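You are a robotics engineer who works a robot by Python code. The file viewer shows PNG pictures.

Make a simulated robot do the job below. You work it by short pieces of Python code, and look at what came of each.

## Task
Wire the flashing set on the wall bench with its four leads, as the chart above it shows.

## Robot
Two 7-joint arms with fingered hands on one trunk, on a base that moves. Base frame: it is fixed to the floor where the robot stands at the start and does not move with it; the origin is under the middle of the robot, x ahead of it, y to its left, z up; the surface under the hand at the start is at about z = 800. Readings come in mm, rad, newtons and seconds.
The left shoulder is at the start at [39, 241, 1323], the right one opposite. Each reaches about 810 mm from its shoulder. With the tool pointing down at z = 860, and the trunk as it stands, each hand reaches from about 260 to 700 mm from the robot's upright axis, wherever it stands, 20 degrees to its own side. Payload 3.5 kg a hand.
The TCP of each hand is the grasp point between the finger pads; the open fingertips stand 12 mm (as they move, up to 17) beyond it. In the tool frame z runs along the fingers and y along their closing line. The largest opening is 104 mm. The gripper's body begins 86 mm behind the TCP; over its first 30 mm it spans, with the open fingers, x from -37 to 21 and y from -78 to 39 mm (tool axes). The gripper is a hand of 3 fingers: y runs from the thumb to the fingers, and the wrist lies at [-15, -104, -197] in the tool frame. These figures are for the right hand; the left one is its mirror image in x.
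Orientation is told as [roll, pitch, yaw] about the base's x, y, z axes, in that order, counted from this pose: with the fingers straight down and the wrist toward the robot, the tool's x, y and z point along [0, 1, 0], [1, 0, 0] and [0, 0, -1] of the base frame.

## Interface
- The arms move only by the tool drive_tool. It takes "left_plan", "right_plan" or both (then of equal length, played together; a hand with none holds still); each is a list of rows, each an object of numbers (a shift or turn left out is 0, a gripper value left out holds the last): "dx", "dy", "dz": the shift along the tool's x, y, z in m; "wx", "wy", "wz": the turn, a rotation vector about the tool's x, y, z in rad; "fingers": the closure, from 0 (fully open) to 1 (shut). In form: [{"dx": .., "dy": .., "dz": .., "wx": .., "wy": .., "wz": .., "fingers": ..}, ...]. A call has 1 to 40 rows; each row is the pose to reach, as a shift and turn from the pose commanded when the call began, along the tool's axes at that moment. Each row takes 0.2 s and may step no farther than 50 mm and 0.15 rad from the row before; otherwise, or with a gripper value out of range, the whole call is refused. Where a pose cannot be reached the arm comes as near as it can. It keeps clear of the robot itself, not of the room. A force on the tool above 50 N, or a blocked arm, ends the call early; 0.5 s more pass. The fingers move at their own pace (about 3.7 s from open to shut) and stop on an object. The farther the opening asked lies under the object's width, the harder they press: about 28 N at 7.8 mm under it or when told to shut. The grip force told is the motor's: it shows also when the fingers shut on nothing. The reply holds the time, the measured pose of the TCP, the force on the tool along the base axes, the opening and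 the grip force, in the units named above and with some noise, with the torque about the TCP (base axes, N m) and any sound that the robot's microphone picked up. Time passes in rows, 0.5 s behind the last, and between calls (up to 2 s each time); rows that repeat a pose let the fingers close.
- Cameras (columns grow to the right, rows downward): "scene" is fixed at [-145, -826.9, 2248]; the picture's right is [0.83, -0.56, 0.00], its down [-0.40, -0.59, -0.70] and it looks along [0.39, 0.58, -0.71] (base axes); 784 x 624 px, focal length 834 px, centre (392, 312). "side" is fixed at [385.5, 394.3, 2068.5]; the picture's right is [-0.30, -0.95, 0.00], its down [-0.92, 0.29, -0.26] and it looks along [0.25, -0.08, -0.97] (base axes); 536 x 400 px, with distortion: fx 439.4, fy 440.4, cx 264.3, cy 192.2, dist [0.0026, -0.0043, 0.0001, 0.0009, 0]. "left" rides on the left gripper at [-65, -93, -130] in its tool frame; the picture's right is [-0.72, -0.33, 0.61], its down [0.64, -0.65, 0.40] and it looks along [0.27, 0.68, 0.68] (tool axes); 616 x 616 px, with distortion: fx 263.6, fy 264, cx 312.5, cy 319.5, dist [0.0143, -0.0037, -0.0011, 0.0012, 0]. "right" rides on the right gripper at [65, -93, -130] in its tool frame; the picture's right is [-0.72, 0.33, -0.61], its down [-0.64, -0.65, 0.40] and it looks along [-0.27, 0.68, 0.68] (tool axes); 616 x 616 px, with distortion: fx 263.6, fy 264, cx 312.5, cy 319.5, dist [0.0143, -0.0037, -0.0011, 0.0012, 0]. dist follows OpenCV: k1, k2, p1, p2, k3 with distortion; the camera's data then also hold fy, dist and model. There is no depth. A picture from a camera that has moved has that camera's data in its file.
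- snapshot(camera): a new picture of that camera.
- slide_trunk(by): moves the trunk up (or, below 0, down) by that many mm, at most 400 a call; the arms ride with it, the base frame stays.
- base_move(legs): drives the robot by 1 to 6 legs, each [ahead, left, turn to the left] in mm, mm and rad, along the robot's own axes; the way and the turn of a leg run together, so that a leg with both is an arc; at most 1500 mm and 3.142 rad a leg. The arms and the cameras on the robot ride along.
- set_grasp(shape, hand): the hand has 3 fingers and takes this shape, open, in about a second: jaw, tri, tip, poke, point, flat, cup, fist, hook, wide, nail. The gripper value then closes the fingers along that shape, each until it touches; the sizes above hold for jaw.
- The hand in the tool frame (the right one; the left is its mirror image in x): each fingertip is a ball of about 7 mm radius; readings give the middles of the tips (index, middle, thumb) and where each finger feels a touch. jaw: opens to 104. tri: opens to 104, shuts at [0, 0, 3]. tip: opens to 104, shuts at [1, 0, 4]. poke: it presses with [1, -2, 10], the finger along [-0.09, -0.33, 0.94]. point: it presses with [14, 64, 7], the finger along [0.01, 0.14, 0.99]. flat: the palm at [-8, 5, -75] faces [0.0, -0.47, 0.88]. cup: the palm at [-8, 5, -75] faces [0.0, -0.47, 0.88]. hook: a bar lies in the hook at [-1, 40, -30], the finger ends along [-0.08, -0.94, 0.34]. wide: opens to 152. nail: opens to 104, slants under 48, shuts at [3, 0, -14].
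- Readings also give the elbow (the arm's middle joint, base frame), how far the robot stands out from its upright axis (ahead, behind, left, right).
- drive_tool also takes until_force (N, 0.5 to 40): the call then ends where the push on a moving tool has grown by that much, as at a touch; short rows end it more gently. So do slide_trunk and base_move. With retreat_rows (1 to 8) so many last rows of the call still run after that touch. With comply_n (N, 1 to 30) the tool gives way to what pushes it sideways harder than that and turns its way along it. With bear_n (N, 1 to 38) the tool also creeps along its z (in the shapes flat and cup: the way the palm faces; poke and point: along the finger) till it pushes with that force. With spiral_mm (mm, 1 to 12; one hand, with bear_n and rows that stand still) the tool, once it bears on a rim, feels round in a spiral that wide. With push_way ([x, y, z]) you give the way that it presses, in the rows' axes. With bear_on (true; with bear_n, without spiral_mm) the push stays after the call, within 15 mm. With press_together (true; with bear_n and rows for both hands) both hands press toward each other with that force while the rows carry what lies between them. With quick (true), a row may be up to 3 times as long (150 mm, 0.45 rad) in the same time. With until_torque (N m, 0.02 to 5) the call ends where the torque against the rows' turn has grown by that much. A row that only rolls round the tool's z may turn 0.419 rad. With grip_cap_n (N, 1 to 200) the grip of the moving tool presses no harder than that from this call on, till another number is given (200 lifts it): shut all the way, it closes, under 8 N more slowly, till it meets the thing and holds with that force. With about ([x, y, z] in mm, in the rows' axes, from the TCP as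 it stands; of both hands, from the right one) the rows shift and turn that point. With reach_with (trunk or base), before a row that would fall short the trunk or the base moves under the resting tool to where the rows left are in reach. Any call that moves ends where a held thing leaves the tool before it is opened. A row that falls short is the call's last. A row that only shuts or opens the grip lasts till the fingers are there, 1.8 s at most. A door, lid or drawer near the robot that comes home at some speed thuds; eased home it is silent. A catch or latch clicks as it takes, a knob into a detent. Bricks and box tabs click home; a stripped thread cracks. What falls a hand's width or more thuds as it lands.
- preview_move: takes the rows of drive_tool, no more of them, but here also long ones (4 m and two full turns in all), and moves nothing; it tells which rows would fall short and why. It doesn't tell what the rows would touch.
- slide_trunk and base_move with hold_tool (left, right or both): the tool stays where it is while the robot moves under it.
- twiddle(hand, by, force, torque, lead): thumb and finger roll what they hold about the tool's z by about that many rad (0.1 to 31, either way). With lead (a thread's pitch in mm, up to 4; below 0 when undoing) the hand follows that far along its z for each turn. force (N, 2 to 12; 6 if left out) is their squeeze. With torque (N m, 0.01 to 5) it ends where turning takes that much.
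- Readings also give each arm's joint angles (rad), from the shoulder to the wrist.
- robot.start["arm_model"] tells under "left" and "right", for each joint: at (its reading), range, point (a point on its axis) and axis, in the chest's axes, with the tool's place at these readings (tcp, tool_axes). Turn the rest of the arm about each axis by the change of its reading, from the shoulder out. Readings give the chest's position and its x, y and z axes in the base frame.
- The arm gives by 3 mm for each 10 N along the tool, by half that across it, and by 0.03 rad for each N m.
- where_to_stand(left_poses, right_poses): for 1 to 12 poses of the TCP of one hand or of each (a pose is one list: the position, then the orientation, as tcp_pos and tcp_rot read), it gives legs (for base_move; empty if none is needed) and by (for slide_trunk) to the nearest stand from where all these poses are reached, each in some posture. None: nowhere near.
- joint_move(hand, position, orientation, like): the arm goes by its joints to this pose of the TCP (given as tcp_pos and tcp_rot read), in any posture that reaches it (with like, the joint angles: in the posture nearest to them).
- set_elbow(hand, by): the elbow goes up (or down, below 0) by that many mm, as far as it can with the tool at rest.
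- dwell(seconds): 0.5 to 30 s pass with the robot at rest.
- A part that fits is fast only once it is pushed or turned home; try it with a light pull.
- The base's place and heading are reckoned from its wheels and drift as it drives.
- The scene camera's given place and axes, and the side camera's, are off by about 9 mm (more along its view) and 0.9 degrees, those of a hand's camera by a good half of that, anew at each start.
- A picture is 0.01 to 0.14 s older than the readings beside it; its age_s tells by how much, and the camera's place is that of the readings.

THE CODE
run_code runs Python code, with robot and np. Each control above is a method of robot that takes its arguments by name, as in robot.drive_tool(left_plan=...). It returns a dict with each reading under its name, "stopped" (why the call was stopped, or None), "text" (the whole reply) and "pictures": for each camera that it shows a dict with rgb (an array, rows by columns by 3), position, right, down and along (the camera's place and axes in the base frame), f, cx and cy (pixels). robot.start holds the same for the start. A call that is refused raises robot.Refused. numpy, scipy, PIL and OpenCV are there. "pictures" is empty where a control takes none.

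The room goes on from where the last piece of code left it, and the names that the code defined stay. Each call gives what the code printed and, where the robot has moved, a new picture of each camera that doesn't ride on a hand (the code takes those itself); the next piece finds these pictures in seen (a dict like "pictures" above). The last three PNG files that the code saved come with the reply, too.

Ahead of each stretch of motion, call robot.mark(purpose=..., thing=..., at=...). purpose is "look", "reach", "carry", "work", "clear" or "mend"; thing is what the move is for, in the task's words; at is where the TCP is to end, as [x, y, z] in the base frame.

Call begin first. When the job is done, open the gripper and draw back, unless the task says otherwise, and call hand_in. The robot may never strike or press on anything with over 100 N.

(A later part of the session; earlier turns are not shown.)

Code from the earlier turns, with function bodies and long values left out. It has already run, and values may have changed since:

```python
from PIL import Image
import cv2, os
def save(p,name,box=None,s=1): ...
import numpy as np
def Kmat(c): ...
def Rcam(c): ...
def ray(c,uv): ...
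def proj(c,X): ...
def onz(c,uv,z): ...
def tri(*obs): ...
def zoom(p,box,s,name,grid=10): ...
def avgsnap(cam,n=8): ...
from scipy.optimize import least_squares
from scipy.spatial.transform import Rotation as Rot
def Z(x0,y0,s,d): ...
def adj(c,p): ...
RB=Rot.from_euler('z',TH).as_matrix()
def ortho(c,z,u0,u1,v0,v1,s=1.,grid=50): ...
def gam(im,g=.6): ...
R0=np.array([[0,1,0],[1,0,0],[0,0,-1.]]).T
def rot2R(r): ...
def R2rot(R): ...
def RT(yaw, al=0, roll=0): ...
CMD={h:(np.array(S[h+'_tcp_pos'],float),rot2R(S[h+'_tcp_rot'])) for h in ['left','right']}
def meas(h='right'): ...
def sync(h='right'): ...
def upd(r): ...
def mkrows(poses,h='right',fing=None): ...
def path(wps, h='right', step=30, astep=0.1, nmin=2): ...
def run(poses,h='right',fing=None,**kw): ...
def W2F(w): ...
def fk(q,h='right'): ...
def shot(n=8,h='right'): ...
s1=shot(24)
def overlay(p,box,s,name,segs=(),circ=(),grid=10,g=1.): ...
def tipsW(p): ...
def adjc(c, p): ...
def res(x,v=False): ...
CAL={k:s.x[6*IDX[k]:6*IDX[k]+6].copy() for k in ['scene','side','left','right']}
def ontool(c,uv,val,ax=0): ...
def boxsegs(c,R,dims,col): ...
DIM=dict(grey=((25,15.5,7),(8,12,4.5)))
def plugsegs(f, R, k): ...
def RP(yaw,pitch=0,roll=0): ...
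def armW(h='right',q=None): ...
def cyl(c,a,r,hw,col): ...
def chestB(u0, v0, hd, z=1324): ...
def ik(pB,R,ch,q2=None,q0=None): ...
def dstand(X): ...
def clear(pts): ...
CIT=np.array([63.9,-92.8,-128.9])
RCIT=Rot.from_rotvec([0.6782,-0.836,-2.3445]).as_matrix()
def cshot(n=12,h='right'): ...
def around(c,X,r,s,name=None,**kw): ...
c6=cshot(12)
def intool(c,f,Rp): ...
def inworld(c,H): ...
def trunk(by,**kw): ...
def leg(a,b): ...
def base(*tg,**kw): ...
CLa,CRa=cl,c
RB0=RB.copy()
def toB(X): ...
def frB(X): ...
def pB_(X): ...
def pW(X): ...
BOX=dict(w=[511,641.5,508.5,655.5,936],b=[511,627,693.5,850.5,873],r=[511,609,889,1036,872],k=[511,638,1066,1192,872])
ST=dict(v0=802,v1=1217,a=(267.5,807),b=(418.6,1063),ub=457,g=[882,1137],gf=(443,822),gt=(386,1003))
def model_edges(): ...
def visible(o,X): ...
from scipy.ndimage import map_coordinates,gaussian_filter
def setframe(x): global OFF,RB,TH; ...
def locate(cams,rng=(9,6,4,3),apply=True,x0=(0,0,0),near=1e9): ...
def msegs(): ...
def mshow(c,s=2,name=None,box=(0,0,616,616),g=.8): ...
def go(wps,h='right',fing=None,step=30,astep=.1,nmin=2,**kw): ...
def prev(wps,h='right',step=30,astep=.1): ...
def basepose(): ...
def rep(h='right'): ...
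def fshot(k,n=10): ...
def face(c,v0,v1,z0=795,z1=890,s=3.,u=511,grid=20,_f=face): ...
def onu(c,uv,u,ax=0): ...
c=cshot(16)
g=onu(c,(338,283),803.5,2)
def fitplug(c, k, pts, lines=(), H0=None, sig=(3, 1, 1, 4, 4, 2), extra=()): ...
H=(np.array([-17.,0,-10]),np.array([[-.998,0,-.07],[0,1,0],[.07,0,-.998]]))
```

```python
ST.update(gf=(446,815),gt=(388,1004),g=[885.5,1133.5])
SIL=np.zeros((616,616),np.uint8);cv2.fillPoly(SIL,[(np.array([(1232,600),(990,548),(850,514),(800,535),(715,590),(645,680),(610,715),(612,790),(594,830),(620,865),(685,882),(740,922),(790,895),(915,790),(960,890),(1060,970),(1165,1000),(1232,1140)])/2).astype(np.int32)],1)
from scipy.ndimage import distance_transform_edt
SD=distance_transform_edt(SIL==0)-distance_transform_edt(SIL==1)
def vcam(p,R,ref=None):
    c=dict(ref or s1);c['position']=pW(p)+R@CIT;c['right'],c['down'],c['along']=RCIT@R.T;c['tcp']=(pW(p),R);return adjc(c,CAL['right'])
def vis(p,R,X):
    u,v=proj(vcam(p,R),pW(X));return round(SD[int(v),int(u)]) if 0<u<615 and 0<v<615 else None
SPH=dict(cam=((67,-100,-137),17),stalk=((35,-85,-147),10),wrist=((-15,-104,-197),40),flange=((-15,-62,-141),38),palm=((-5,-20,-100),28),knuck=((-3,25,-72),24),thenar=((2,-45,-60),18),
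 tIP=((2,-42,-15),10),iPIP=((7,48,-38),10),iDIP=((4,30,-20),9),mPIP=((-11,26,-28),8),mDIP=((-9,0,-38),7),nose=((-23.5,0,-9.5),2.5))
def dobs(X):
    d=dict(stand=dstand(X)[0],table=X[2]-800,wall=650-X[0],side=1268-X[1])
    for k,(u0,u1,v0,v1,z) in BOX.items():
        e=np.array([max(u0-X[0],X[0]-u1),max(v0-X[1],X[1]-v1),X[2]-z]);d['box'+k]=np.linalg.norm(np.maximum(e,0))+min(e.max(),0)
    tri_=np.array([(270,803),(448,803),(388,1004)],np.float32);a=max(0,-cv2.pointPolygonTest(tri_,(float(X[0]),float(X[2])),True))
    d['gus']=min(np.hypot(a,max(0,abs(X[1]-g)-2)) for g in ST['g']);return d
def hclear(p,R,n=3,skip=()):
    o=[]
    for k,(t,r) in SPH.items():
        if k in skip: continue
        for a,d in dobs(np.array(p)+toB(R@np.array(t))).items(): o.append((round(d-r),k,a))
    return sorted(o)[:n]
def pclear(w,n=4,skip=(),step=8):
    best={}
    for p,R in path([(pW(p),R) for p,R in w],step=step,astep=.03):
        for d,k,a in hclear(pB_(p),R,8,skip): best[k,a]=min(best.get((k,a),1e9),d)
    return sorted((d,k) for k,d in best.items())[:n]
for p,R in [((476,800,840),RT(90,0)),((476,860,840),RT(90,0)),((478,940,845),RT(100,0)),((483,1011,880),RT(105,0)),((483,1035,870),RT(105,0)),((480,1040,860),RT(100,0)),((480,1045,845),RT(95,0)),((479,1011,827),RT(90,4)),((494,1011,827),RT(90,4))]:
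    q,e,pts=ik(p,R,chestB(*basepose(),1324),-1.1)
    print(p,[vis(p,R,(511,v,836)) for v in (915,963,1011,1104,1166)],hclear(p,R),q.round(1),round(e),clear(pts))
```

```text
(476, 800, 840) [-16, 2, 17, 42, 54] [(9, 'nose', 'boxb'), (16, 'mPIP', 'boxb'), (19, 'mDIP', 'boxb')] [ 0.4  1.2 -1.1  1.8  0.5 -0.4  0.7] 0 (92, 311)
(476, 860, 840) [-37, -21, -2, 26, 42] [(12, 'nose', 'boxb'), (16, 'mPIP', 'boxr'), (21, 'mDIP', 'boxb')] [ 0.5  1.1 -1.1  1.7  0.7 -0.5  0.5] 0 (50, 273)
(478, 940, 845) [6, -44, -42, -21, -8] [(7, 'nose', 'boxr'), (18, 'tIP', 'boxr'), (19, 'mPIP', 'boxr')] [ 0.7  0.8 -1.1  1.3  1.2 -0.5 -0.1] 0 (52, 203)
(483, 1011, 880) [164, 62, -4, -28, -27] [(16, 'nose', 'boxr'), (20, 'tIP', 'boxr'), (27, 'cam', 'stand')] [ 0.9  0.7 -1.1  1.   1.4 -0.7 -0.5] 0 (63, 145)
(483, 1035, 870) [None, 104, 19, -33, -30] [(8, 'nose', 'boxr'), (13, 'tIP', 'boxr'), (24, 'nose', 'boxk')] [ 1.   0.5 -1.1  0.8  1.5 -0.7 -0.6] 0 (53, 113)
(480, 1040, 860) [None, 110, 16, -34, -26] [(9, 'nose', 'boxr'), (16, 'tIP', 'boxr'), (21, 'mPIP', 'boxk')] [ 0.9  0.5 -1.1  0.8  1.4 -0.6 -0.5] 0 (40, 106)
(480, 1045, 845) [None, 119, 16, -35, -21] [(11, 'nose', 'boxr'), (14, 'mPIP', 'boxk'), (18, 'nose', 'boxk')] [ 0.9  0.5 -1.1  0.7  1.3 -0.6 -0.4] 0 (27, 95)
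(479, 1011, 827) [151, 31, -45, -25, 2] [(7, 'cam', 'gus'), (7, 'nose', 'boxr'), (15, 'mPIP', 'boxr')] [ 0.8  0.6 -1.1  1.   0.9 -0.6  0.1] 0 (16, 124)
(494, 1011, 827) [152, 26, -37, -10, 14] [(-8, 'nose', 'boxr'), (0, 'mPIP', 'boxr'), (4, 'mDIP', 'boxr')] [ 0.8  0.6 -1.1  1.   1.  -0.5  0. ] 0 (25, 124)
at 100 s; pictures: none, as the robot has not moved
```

```python
w=[((474,810,848),RT(96,1)),((477,945,850),RT(100,0))];print(pclear(w))
if prev(w,step=14):
    go(w,step=14)
    c=cshot(16);locate([('right',c)],rng=(8,6,4,3),apply=False);print(pB_(c['tcp'][0]));mshow(c,2,'a.png',g=.7);CRd=c
    p,R,pts,axs=armW();print(clear(pB_(pts)))
```

```text
[(5, ('nose', 'boxr')), (7, ('nose', 'boxb')), (16, ('mPIP', 'boxr')), (17, ('tIP', 'boxb'))]
t 104.1 B [476.8 945.4 850.7] F [ 0.3 -0.7  0.2] w 11.3 g 11.7 q [ 0.61  0.8  -0.9   1.34  1.09 -0.65 -0.2 ] elb [ 498.  582. 1140.] cz 1323.9
   > right_touch: [[0.0, 7.3, -9.9], -, [1.9, -9.5, -10.5]]
locate du,dv,deg [-0.2  0.6] 0.06 n 92 med 0.25
[475.98  945.686 850.846]
(49, 197)
at 104 s; pictures: scene, side, a.png
```

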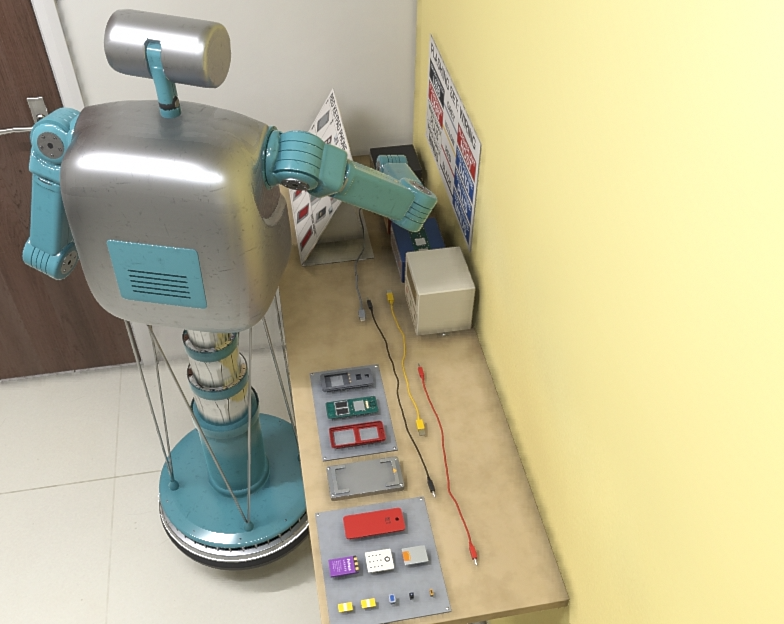

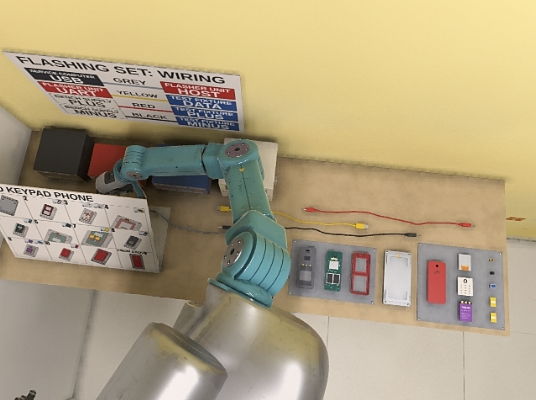

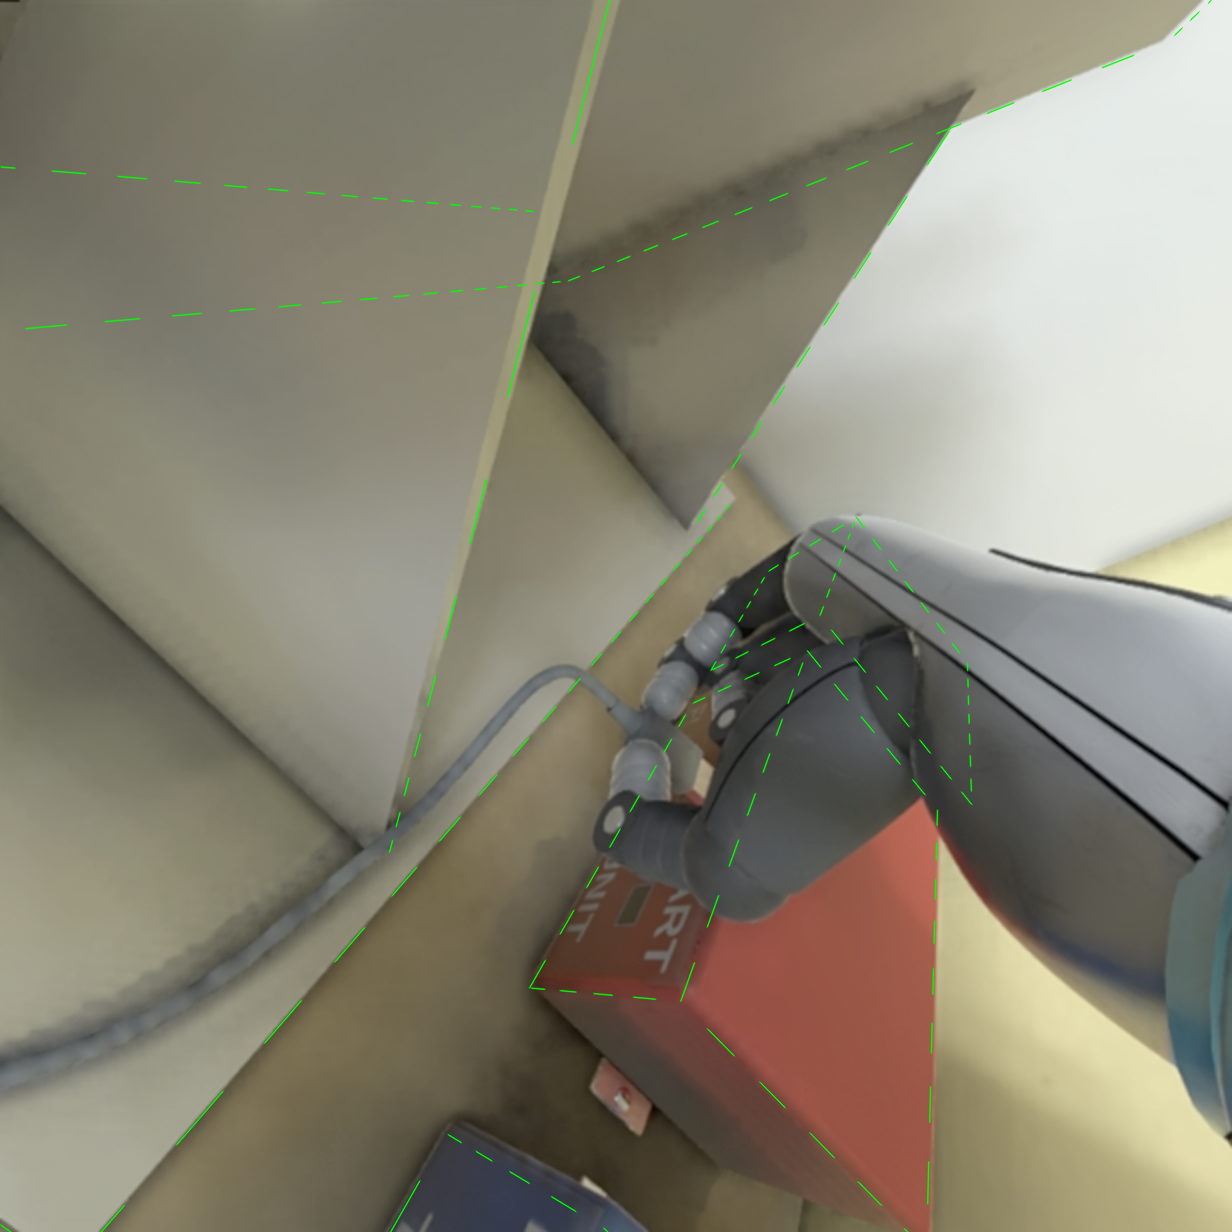

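```python
w=[((478,1000,850),RT(101,0)),((478,1043,850),RT(96,0))];print(pclear(w))
if prev(w,step=12):
    go(w,step=12)
    c=cshot(24);locate([('right',c)],rng=(6,4,3),apply=False);print(pB_(c['tcp'][0]));CRe=c
    p,R,pts,axs=armW();print(clear(pB_(pts)))
    Image.fromarray(np.vstack([gam(face(k,870,1050,800,880,s=8,grid=10),.7) for k in (CRd,c)])).save('b.png');mshow(c,1,'a.png',g=.7)
```

```text
[(7, ('nose', 'boxr')), (17, ('mPIP', 'boxk')), (17, ('tIP', 'boxr')), (20, ('cam', 'gus'))]
t 106.9 B [ 477.1 1042.5  849.7] F [-0.4 -0.2  0. ] w 11.3 g 11.8 q [ 0.86  0.46 -0.9   0.81  1.14 -0.67 -0.37] elb [ 447.  682. 1144.] cz 1323.9
   > right_touch: [[0.0, 7.3, -9.7], -, [1.1, -9.2, -10.8]]
locate du,dv,deg [-0.8  3.3] -0.2 n 90 med 0.5
[ 477.14  1042.107  851.424]
(24, 94)
at 107 s; pictures: scene, side, b.png, a.png
```

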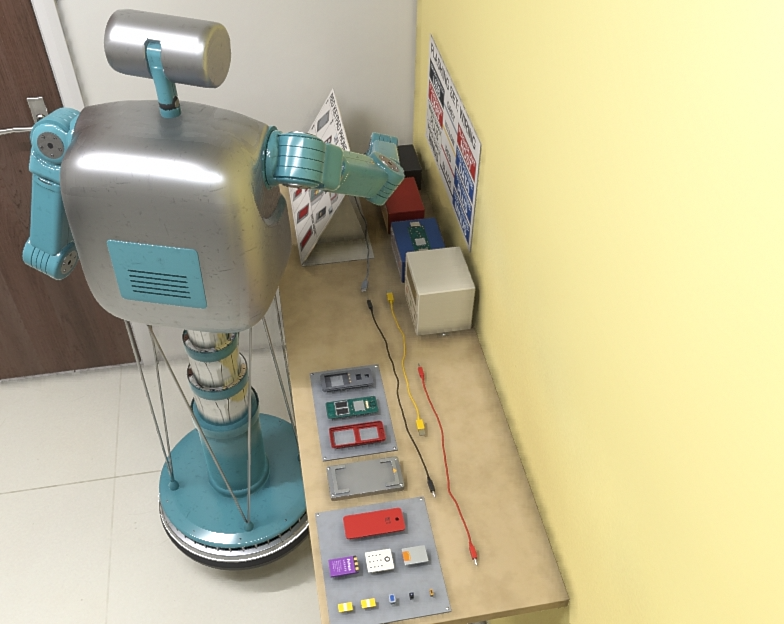

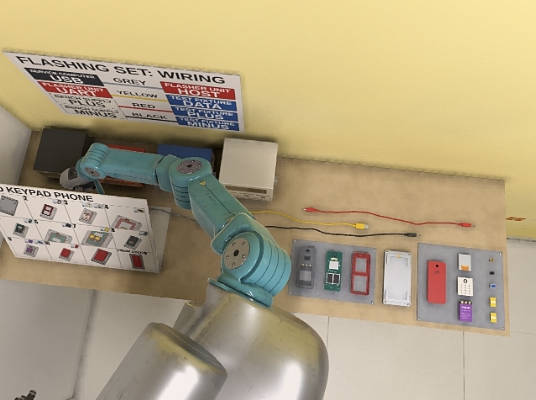

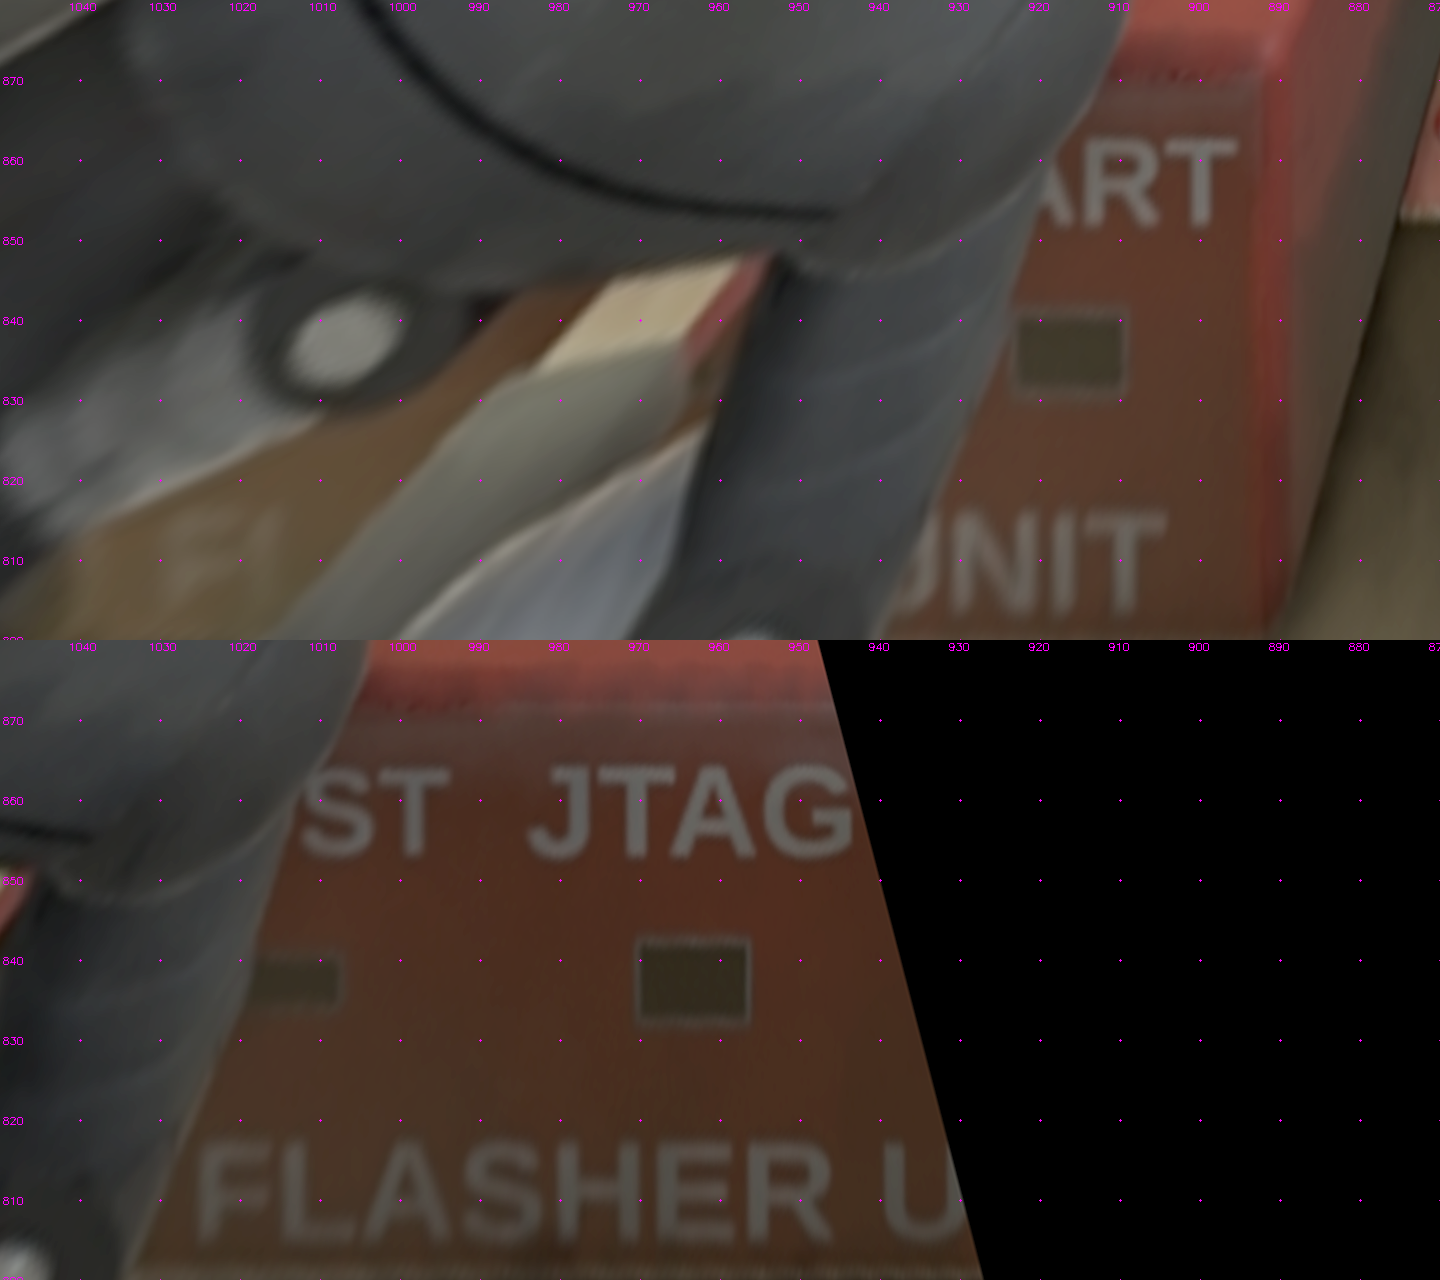

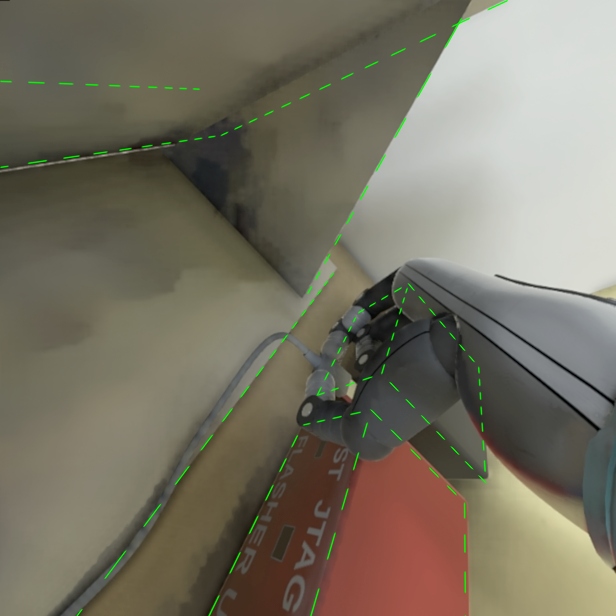

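```python
Image.fromarray(np.hstack([overlay(k,(295,335,370,410),8,None,sg,g=.6) for k,sg in [(c6,plugsegs(*[c6['tcp'][0]*0+np.array((553.4,3.2,803.5))@RB0.T,RB0@Rot.from_euler('z',-80,degrees=True).as_matrix()],'grey')),(c6,()),(c,())]])).save('a.png')
```

```text
at 107 s; pictures: a.png
```

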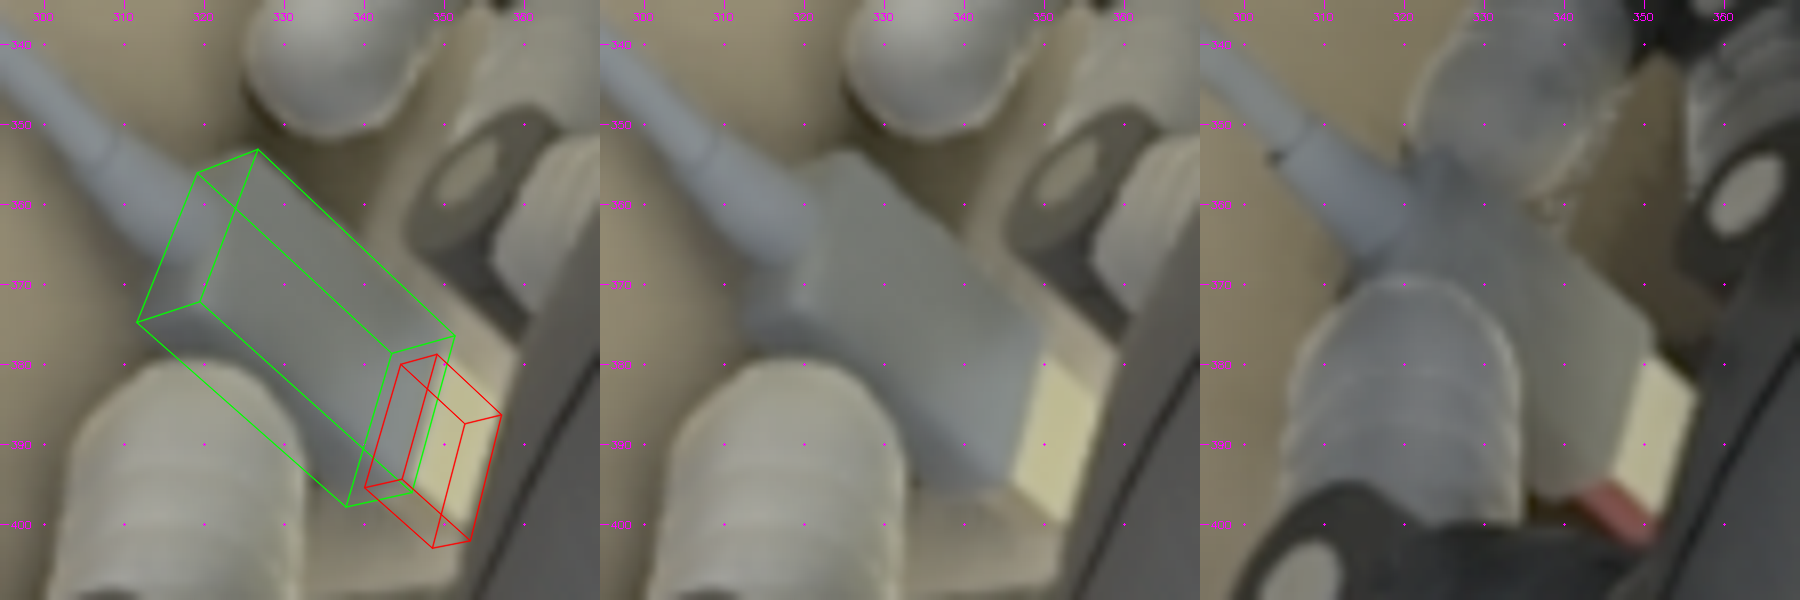

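```python
GP=[np.array(x,float) for x in [(-33.3,0,0),(-.4,7.1,3.2),(-.4,-7.1,3.2),(-.4,-7.1,-3.2)]]
GL=[np.array(x,float) for x in [(-8,7.2,3.2),(5,5.9,2),(5,-5.9,2),(5,-5.9,-2)]]
H6=fitplug(c6,'grey',zip(GP,[(307.5,354),(349.8,376),(345.6,394.7),(338.5,396.3)]).__iter__() and list(zip(GP,[(307.5,354),(349.8,376),(345.6,394.7),(338.5,396.3)])),list(zip(GL,[(339,365),(354,381.7),(349.5,398),(347,400)])))
H=fitplug(c,'grey',list(zip(GP,[(306,353.3),(351,375),(345.7,394),(338.5,396.6)])),list(zip(GL,[(341,365),(354,380.7),(349,396.7),(346.5,400.3)])))
def plugpose(f,yaw=0,pitch=0,roll=0,H_=None):
    H_=H_ or H;R=RP(yaw,pitch,roll)@H_[1].T;u,s_,vt=np.linalg.svd(R);R=u@vt;return np.array(f)-toB(R@H_[0]),R
def ang(R): 
    M=RB.T@R;e=Rot.from_matrix(M@R0.T).as_euler('ZYX',degrees=True);return e.round(1)
p,R=plugpose((497.5,1014.5,836.5));print(p,ang(R),hclear(p,R,4))
```

```text
fit [-0.4 -0.7 -0.5 -0.1 -2.7  0.1] cost 4.8 [-17.43   -0.663 -10.452]
fit [ 0.4 -1.3 -1.9 -1.4 -5.2  1.4] cost 12.9 [-16.625  -1.329 -11.855]
[ 480.612 1015.17   824.965] [91.4  1.2  1.2] [(4, 'nose', 'boxr'), (12, 'knuck', 'boxr'), (12, 'mPIP', 'boxr'), (14, 'mDIP', 'boxr')]
at 107 s; pictures: none, as the robot has not moved
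```

```python
HD=np.array([[-.99756,0,-.06976],[0,1,0],[.06976,0,-.99756]])
def mkH(p,yaw,pitch,roll): return np.array(p,float),HD@Rot.from_euler('ZYX',[yaw,pitch,roll],degrees=True).as_matrix()
H=mkH((-17.6,-.3,-10.7),-1.3,-2.3,.5)
def samp(c,X,sig=.5):
    uv=np.atleast_2d(proj(c,X))
    if '_g' not in c: c['_g']=gaussian_filter(np.log(c['rgb'].astype(float)+8),(sig,sig,0))
    return np.stack([map_coordinates(c['_g'][...,k],[uv[:,1],uv[:,0]],order=1,mode='nearest') for k in range(3)],-1),uv
def okpix(uv,m=4):
    ok=(uv>3).all(1)&(uv<612).all(1);i=np.clip(uv,0,615).astype(int);return ok&(SD[i[:,1],i[:,0]]>m)
def mktex(c,v0,v1,z0=802,z1=868,u=511,st=.5):
    Zz,V=np.meshgrid(np.arange(z1,z0,-st),np.arange(v1,v0,-st),indexing='ij');X=np.c_[np.full(V.size,u),V.ravel(),Zz.ravel()]
    I,uv=samp(c,pW(X));return dict(X=X,I=I.reshape(*V.shape,3),ok=okpix(uv).reshape(V.shape))
def hp(I,ok,s=8):
    w=gaussian_filter(ok.astype(float),s)+1e-6;return (I-gaussian_filter(I*ok[...,None],(s,s,0))/w[...,None])*ok[...,None]
def align(c,T,x0=None,zs=1.):
    # returns map from texture coords to the bench coords of this picture
    X=T['X'];piv=X[T['ok'].ravel()].mean(0);sh=T['ok'].shape
    Tf=lambda X,x:(np.array(X,float)-piv)@Rot.from_rotvec(np.radians(x[3:])).as_matrix().T+piv+x[:3]
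    x=np.zeros(6) if x0 is None else np.array(x0,float)
    for bl in (5,2.5,1):
        ok=T['ok']&okpix(samp(c,pW(Tf(X,x)))[1],5).reshape(sh);A=gaussian_filter(hp(T['I'],ok),(bl,bl,0))[ok][::3];A/=A.std()
        def f(x):
            B=gaussian_filter(hp(samp(c,pW(Tf(X,x)))[0].reshape(*sh,3),ok),(bl,bl,0))[ok][::3];B/=B.std()
            return np.r_[(A-B).ravel()*np.sqrt(600/A.size),x/np.array([10,10,zs,.2,.2,.5])]
        s=least_squares(lambda y:f(y-100),x+100,diff_step=3e-4,max_nfev=25);x=s.x-100
    print('align',x.round(2),'ncc',round(1-(s.fun[:-6]**2).sum()/1200,3),'area',ok.sum()/4)
    return lambda X:Tf(X,x)
TEXr=mktex(CRe,893,1032)
HOST=np.array([511,1014.6,837.4])
def nose(c,k): f,R=inworld(c,H);return pB_(f+R[:,0]*DIM[k][1][0]),Rot.from_matrix(RB.T@R).as_euler('ZYX',degrees=True)
p,R=plugpose((497,1015,836.5));w=[(p,R)];print(p,ang(R),pclear(w))
go(w,step=6,astep=.02)
c=cshot(20);M=align(c,TEXr);n,a=nose(c,'grey');print('socket',M(HOST),'nose',n,a,'diff',M(HOST)-n,clear(pB_(armW()[2])))
def socksegs(X,w,h): return boxsegs(pW(X),RB,(0.01,w,h),(0,255,255))
overlay(c,(200,330,400,560),4,'a.png',plugsegs(*inworld(c,H),'grey')+socksegs(M(HOST),14.4,7)+socksegs(M((511,963.4,837.4)),14.4,10.5),g=.6,grid=0);
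```

```text
[ 479.723 1014.821  825.284] [91.3  0.4 -1.7] [(6, ('nose', 'boxr')), (12, ('cam', 'gus')), (14, ('mPIP', 'boxr')), (16, ('knuck', 'boxr'))]
t 109.4 B [ 478.8 1015.7  827.2] F [ 0.3  0.9 -0.3] w 11.3 g 11.9 q [ 0.76  0.53 -0.92  0.96  0.94 -0.62 -0.11] elb [ 455.  654. 1125.] cz 1323.9
   > right_touch: [[0.0, 6.5, -10.3], -, [0.9, -9.4, -11.1]]
align [-1.03  0.5  -1.21 -0.02 -0.06 -0.15] ncc 0.917 area 2905.0
socket [ 510.064 1015.102  836.182] nose [ 503.913 1015.725  836.971] [ 0.283 -0.164  0.106] diff [ 6.151 -0.623 -0.789] (16, 114)
at 109 s; pictures: scene, side, a.png
```

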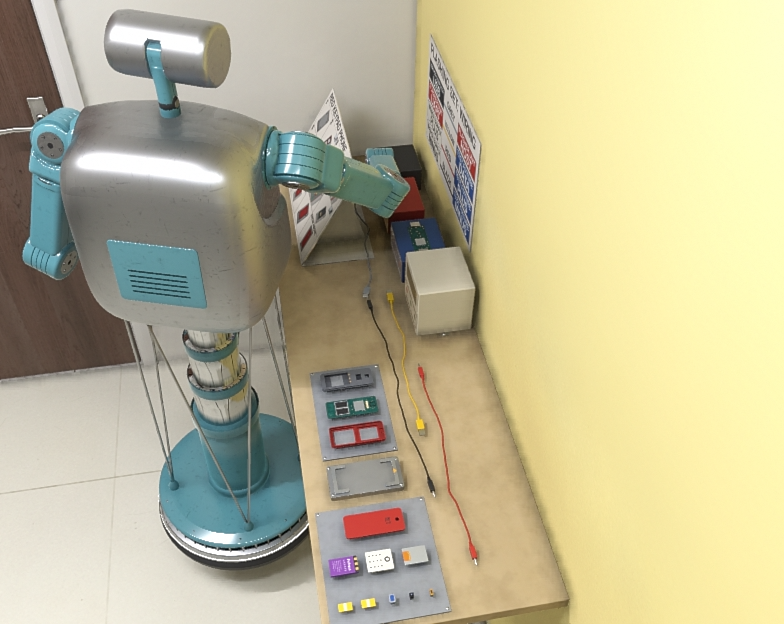

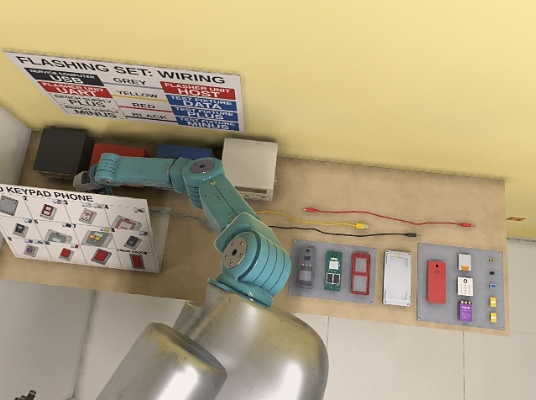

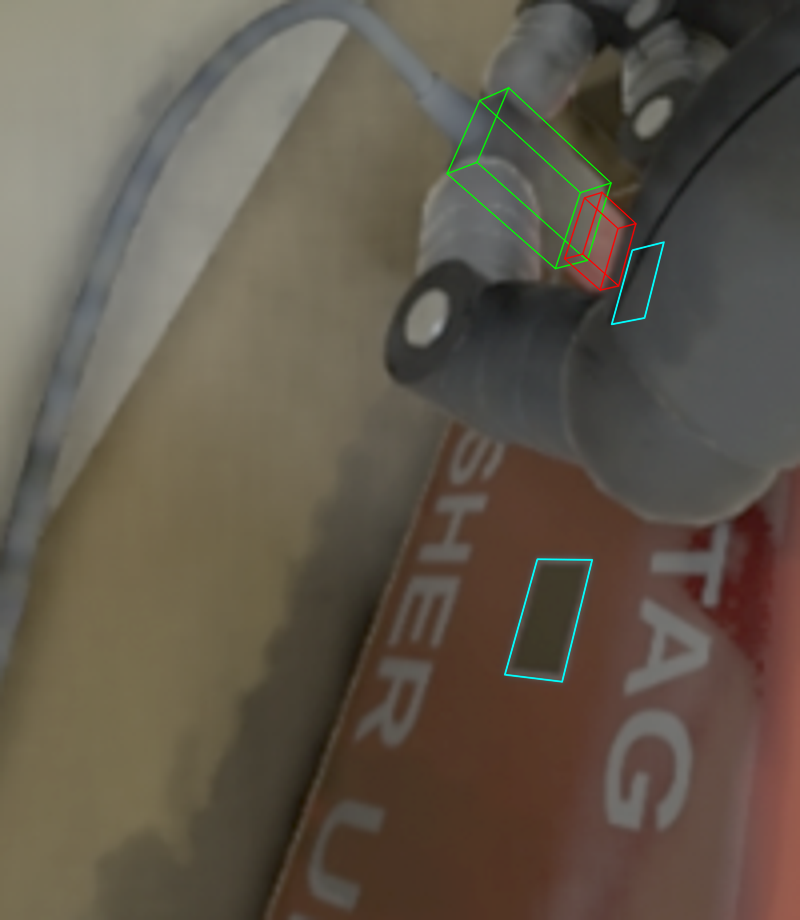

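```python
def rel(ds,**kw):
    p,R=CMD['right'];return run([(p+frB(d),R) for d in ds],**kw)
def look(T,X,k,wh=(14.4,7),name='a.png',n=16,x0=None):
    global c,M
    c=cshot(n);M=align(c,T,x0);nn,a=nose(c,k);print('socket',M(X).round(1),'nose',nn.round(1),a.round(1),'diff',(M(X)-nn).round(2),'arm',clear(pB_(armW()[2])))
    if name: Image.fromarray(np.hstack([overlay(c,(295,335,375,415),7,None,sg,g=.6) for sg in ((),plugsegs(*inworld(c,H),k)+socksegs(M(X),*wh))])).save(name)
    return M(X)-nn
robot.mark(purpose='work',thing='grey plug into the flasher unit HOST',at=pW((494,1015,826)).round().tolist())
rel([(2,-.4,-.5)]+[(u,-.6,-.8) for u in np.arange(3.5,16,.8)],until_force=3)
d=look(TEXr,HOST,'grey')
```

```text
t 111.2 B [ 481.8 1015.9  826.3] F [-0.1 -0.4 -0.4] w 11.3 g 12.2 q [ 0.76  0.53 -0.92  0.94  0.96 -0.62 -0.13] elb [ 455.  654. 1125.] cz 1323.9
   > right_touch: [[0.7, 6.2, -10.5], -, [1.4, -8.9, -10.8]]
   > stopped in row 6 (right hand): the force on the tool changed by as much as was asked; the commanded pose now lies on the row's line, as far along as the tool got
align [-1.21  0.95 -0.12  0.02 -0.01 -0.07] ncc 0.926 area 2753.25
socket [ 509.8 1015.6  837.3] nose [ 507.1 1015.1  837.1] [ 0.3 -0.2  0.1] diff [2.71 0.44 0.2 ] arm (18, 114)
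at 111 s; pictures: scene, side, a.png
```

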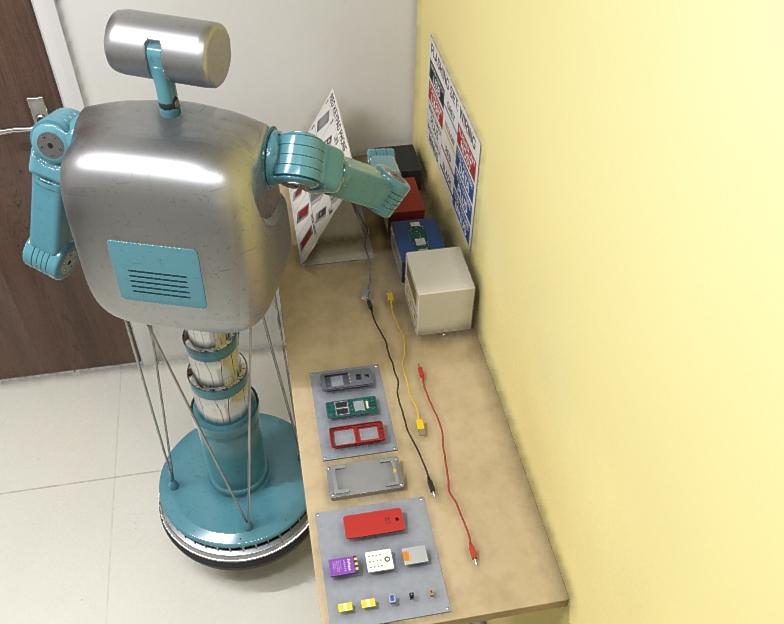

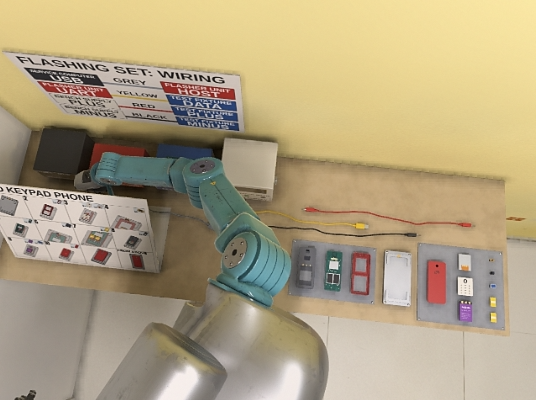

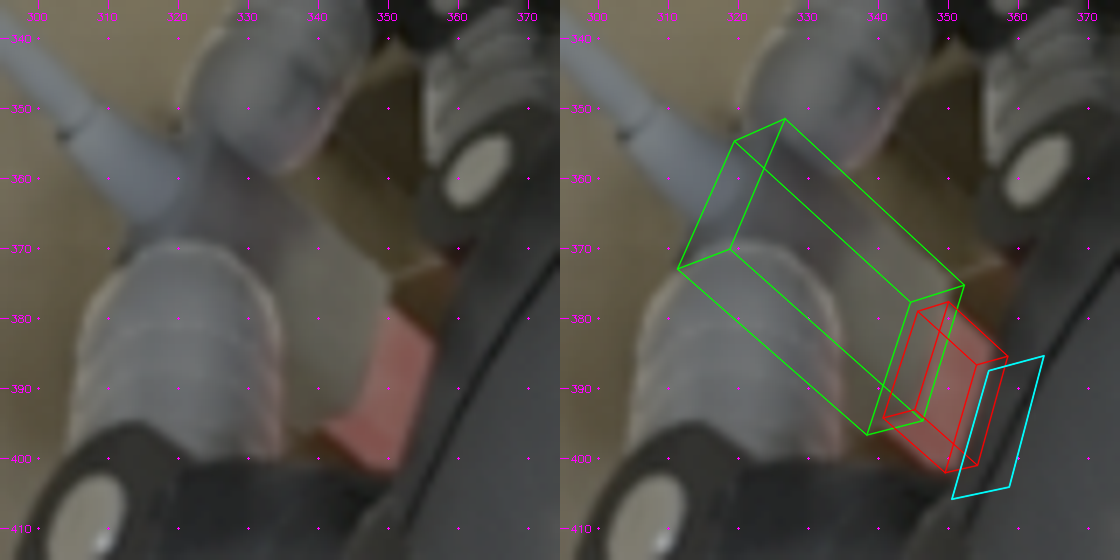

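```python
rel([(u,0,0) for u in np.arange(.8,13,.8)],until_force=7,grip_cap_n=18)
d=look(TEXr,HOST,'grey')
```

```text
t 113.3 B [ 483.9 1014.6  824.6] F [-2.2  0.1  0.3] w 10.9 g 17.6 q [ 0.76  0.52 -0.92  0.94  0.97 -0.61 -0.15] elb [ 452.  656. 1128.] cz 1323.9
   > right_touch: [[0.1, 7.3, -9.9], -, [0.5, -9.2, -10.0]]
   > stopped in row 8 (right hand): the force on the tool changed by as much as was asked; the commanded pose now lies on the row's line, as far along as the tool got
align [-1.06  1.13 -1.43  0.04 -0.07 -0.12] ncc 0.926 area 2728.0
socket [ 510.  1015.7  836. ] nose [ 508.6 1015.4  835.5] [ 0.3 -0.1  0.1] diff [1.42 0.33 0.46] arm (18, 113)
at 113 s; pictures: scene, side, a.png
```

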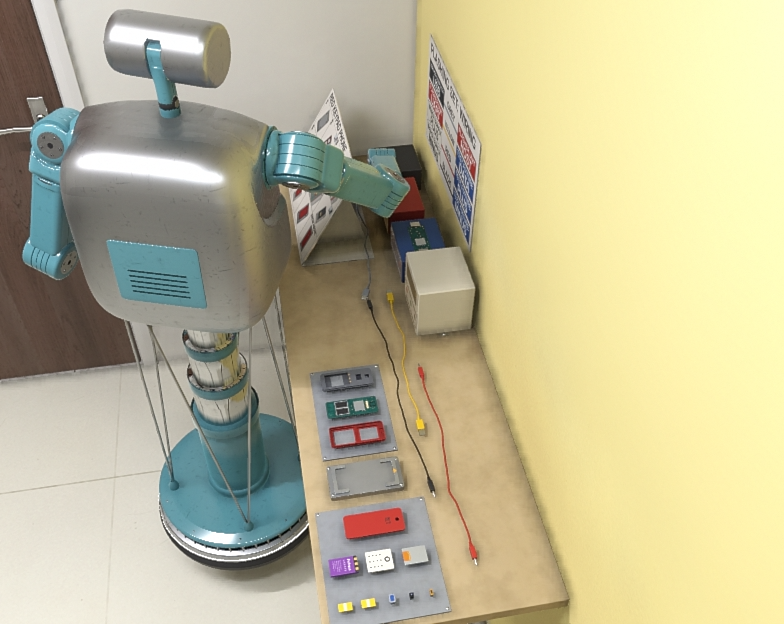

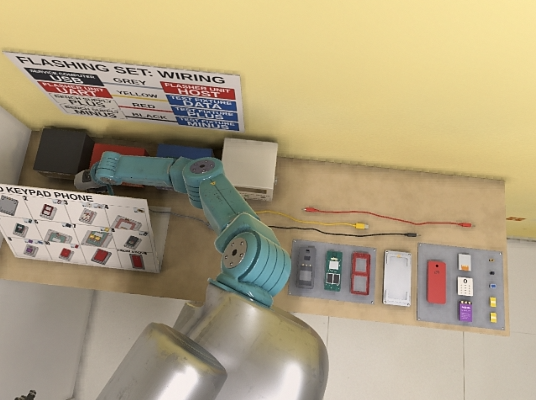

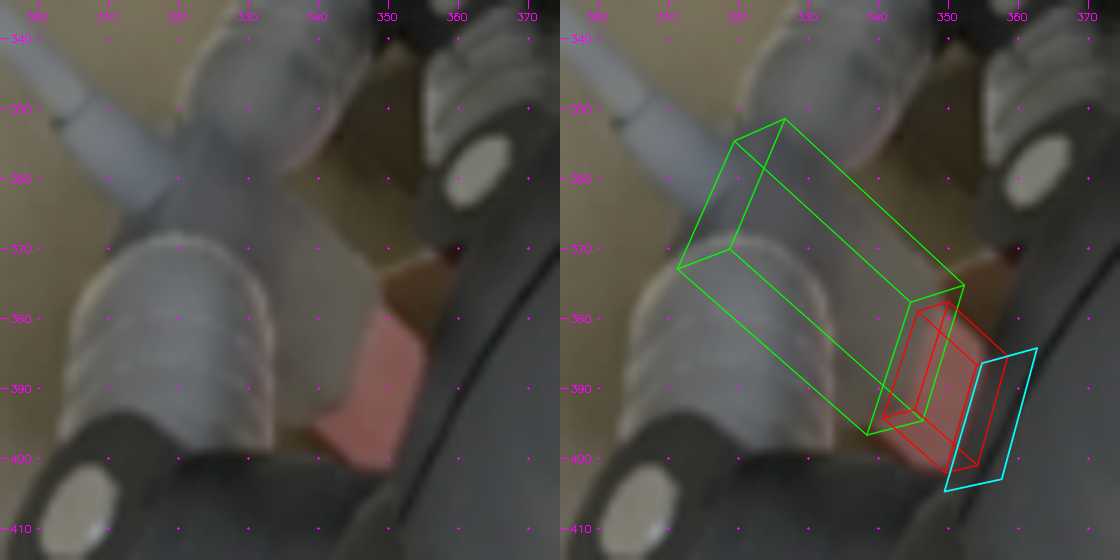

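```python
def hshift(H,c,X,uv): # slide the plug in the tool's x-z plane so that its point X falls on pixel uv
    t=H[0]+H[1]@np.array(X,float);return H[0]+ontool(c,uv,t[1],1)-t,H[1]
H=hshift(H,c,(8.5,0,0),(352.1,393.3));print(H[0])
nn,a=nose(c,'grey');o=pB_(c['position']);sk=M(HOST);k=(nn[0]-o[0])/(sk[0]-o[0]);s2=o+k*(sk-o);print(k,nn,s2,s2-nn)
```

```text
[-16.868  -0.3    -9.608]
0.9786686950462722 [ 507.9   1015.368  834.424] [ 507.9   1013.676  838.485] [ 0.    -1.693  4.062]
at 113 s; pictures: none, as the robot has not moved
```

```python
o2=pB_(CRe['position']);HOST=o2+k*(HOST-o2);print(HOST);TEXr=mktex(CRe,893,1030,805,870,u=HOST[0])
rel([(-1.5,0,.3),(-2.2,-.8,2),(-1.8,-1.6,3.9),(-1.5,-1.6,3.9)])
d=look(TEXr,HOST,'grey',(14,6.8))
```

```text
[ 508.998 1013.027  840.469]
t 114.4 B [ 483.8 1012.8  827.5] F [0.1 0.8 0.5] w 10.8 g 17.6 q [ 0.76  0.54 -0.92  0.96  0.96 -0.62 -0.13] elb [ 456.  652. 1129.] cz 1323.9
   > right_touch: [[0.3, 7.2, -9.6], -, [0.4, -8.8, -9.6]]
align [-0.69  0.34 -1.82 -0.02 -0.1   0.03] ncc 0.923 area 2602.25
socket [ 508.3 1013.4  838.6] nose [ 507.2 1013.3  837.2] [ 0.5 -0.2  0. ] diff [1.05 0.1  1.43] arm (20, 116)
at 114 s; pictures: scene, side, a.png
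```

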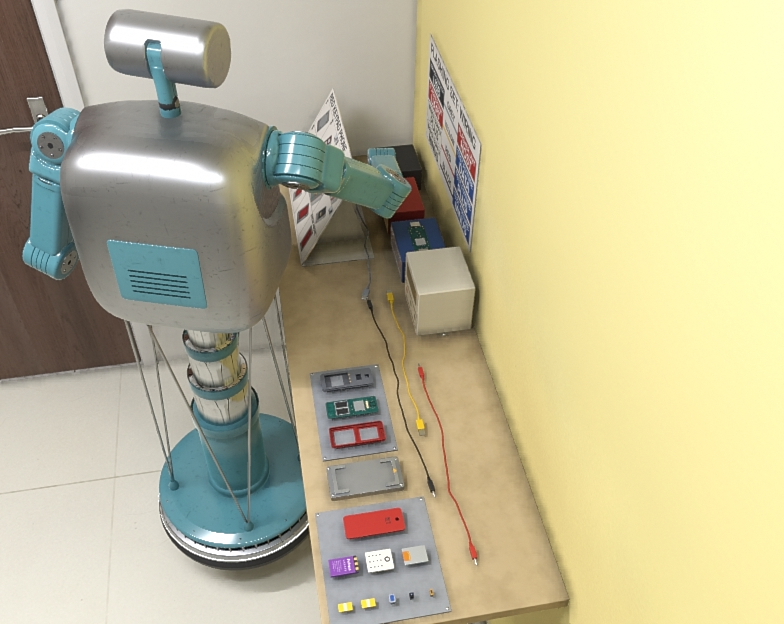

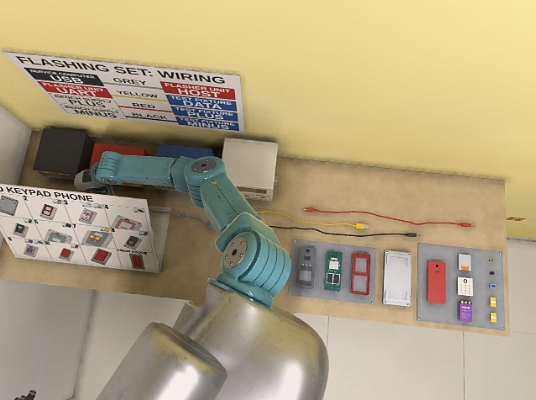

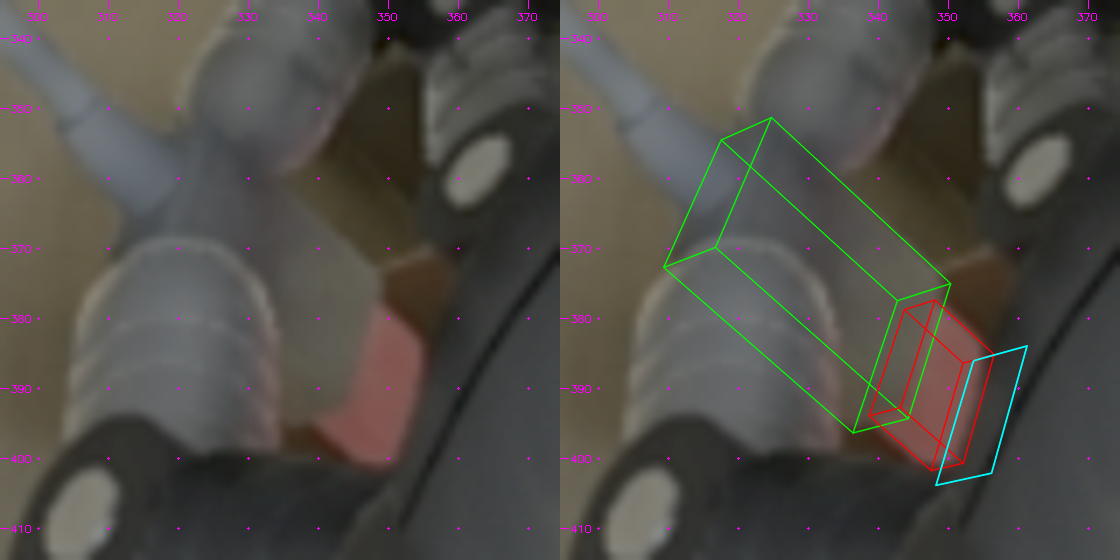

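```python
rel([(0,0,1.9),(0.3,0,1.9)]+[(u,0,1.9) for u in np.arange(1,13,.8)],until_force=7)
d=look(TEXr,HOST,'grey',(14,6.8))
```

```text
t 117.4 B [ 486.6 1013.   830.2] F [-2.7 -0.4 -0.3] w 10.8 g 18.0 q [ 0.76  0.55 -0.91  0.97  0.96 -0.63 -0.12] elb [ 457.  654. 1129.] cz 1323.9
   > right_touch: [[0.6, 6.6, -9.3], -, [1.8, -8.4, -10.6]]
   > stopped in row 13 (right hand): the force on the tool changed by as much as was asked; the commanded pose now lies on the row's line, as far along as the tool got
align [-0.59 -0.04 -1.45 -0.02 -0.07 -0.1 ] ncc 0.931 area 2570.5
socket [ 508.5 1013.   839. ] nose [ 511.4 1012.5  839.8] [-0. -0.  0.] diff [-2.98  0.46 -0.81] arm (23, 118)
at 117 s; pictures: scene, side, a.png
```

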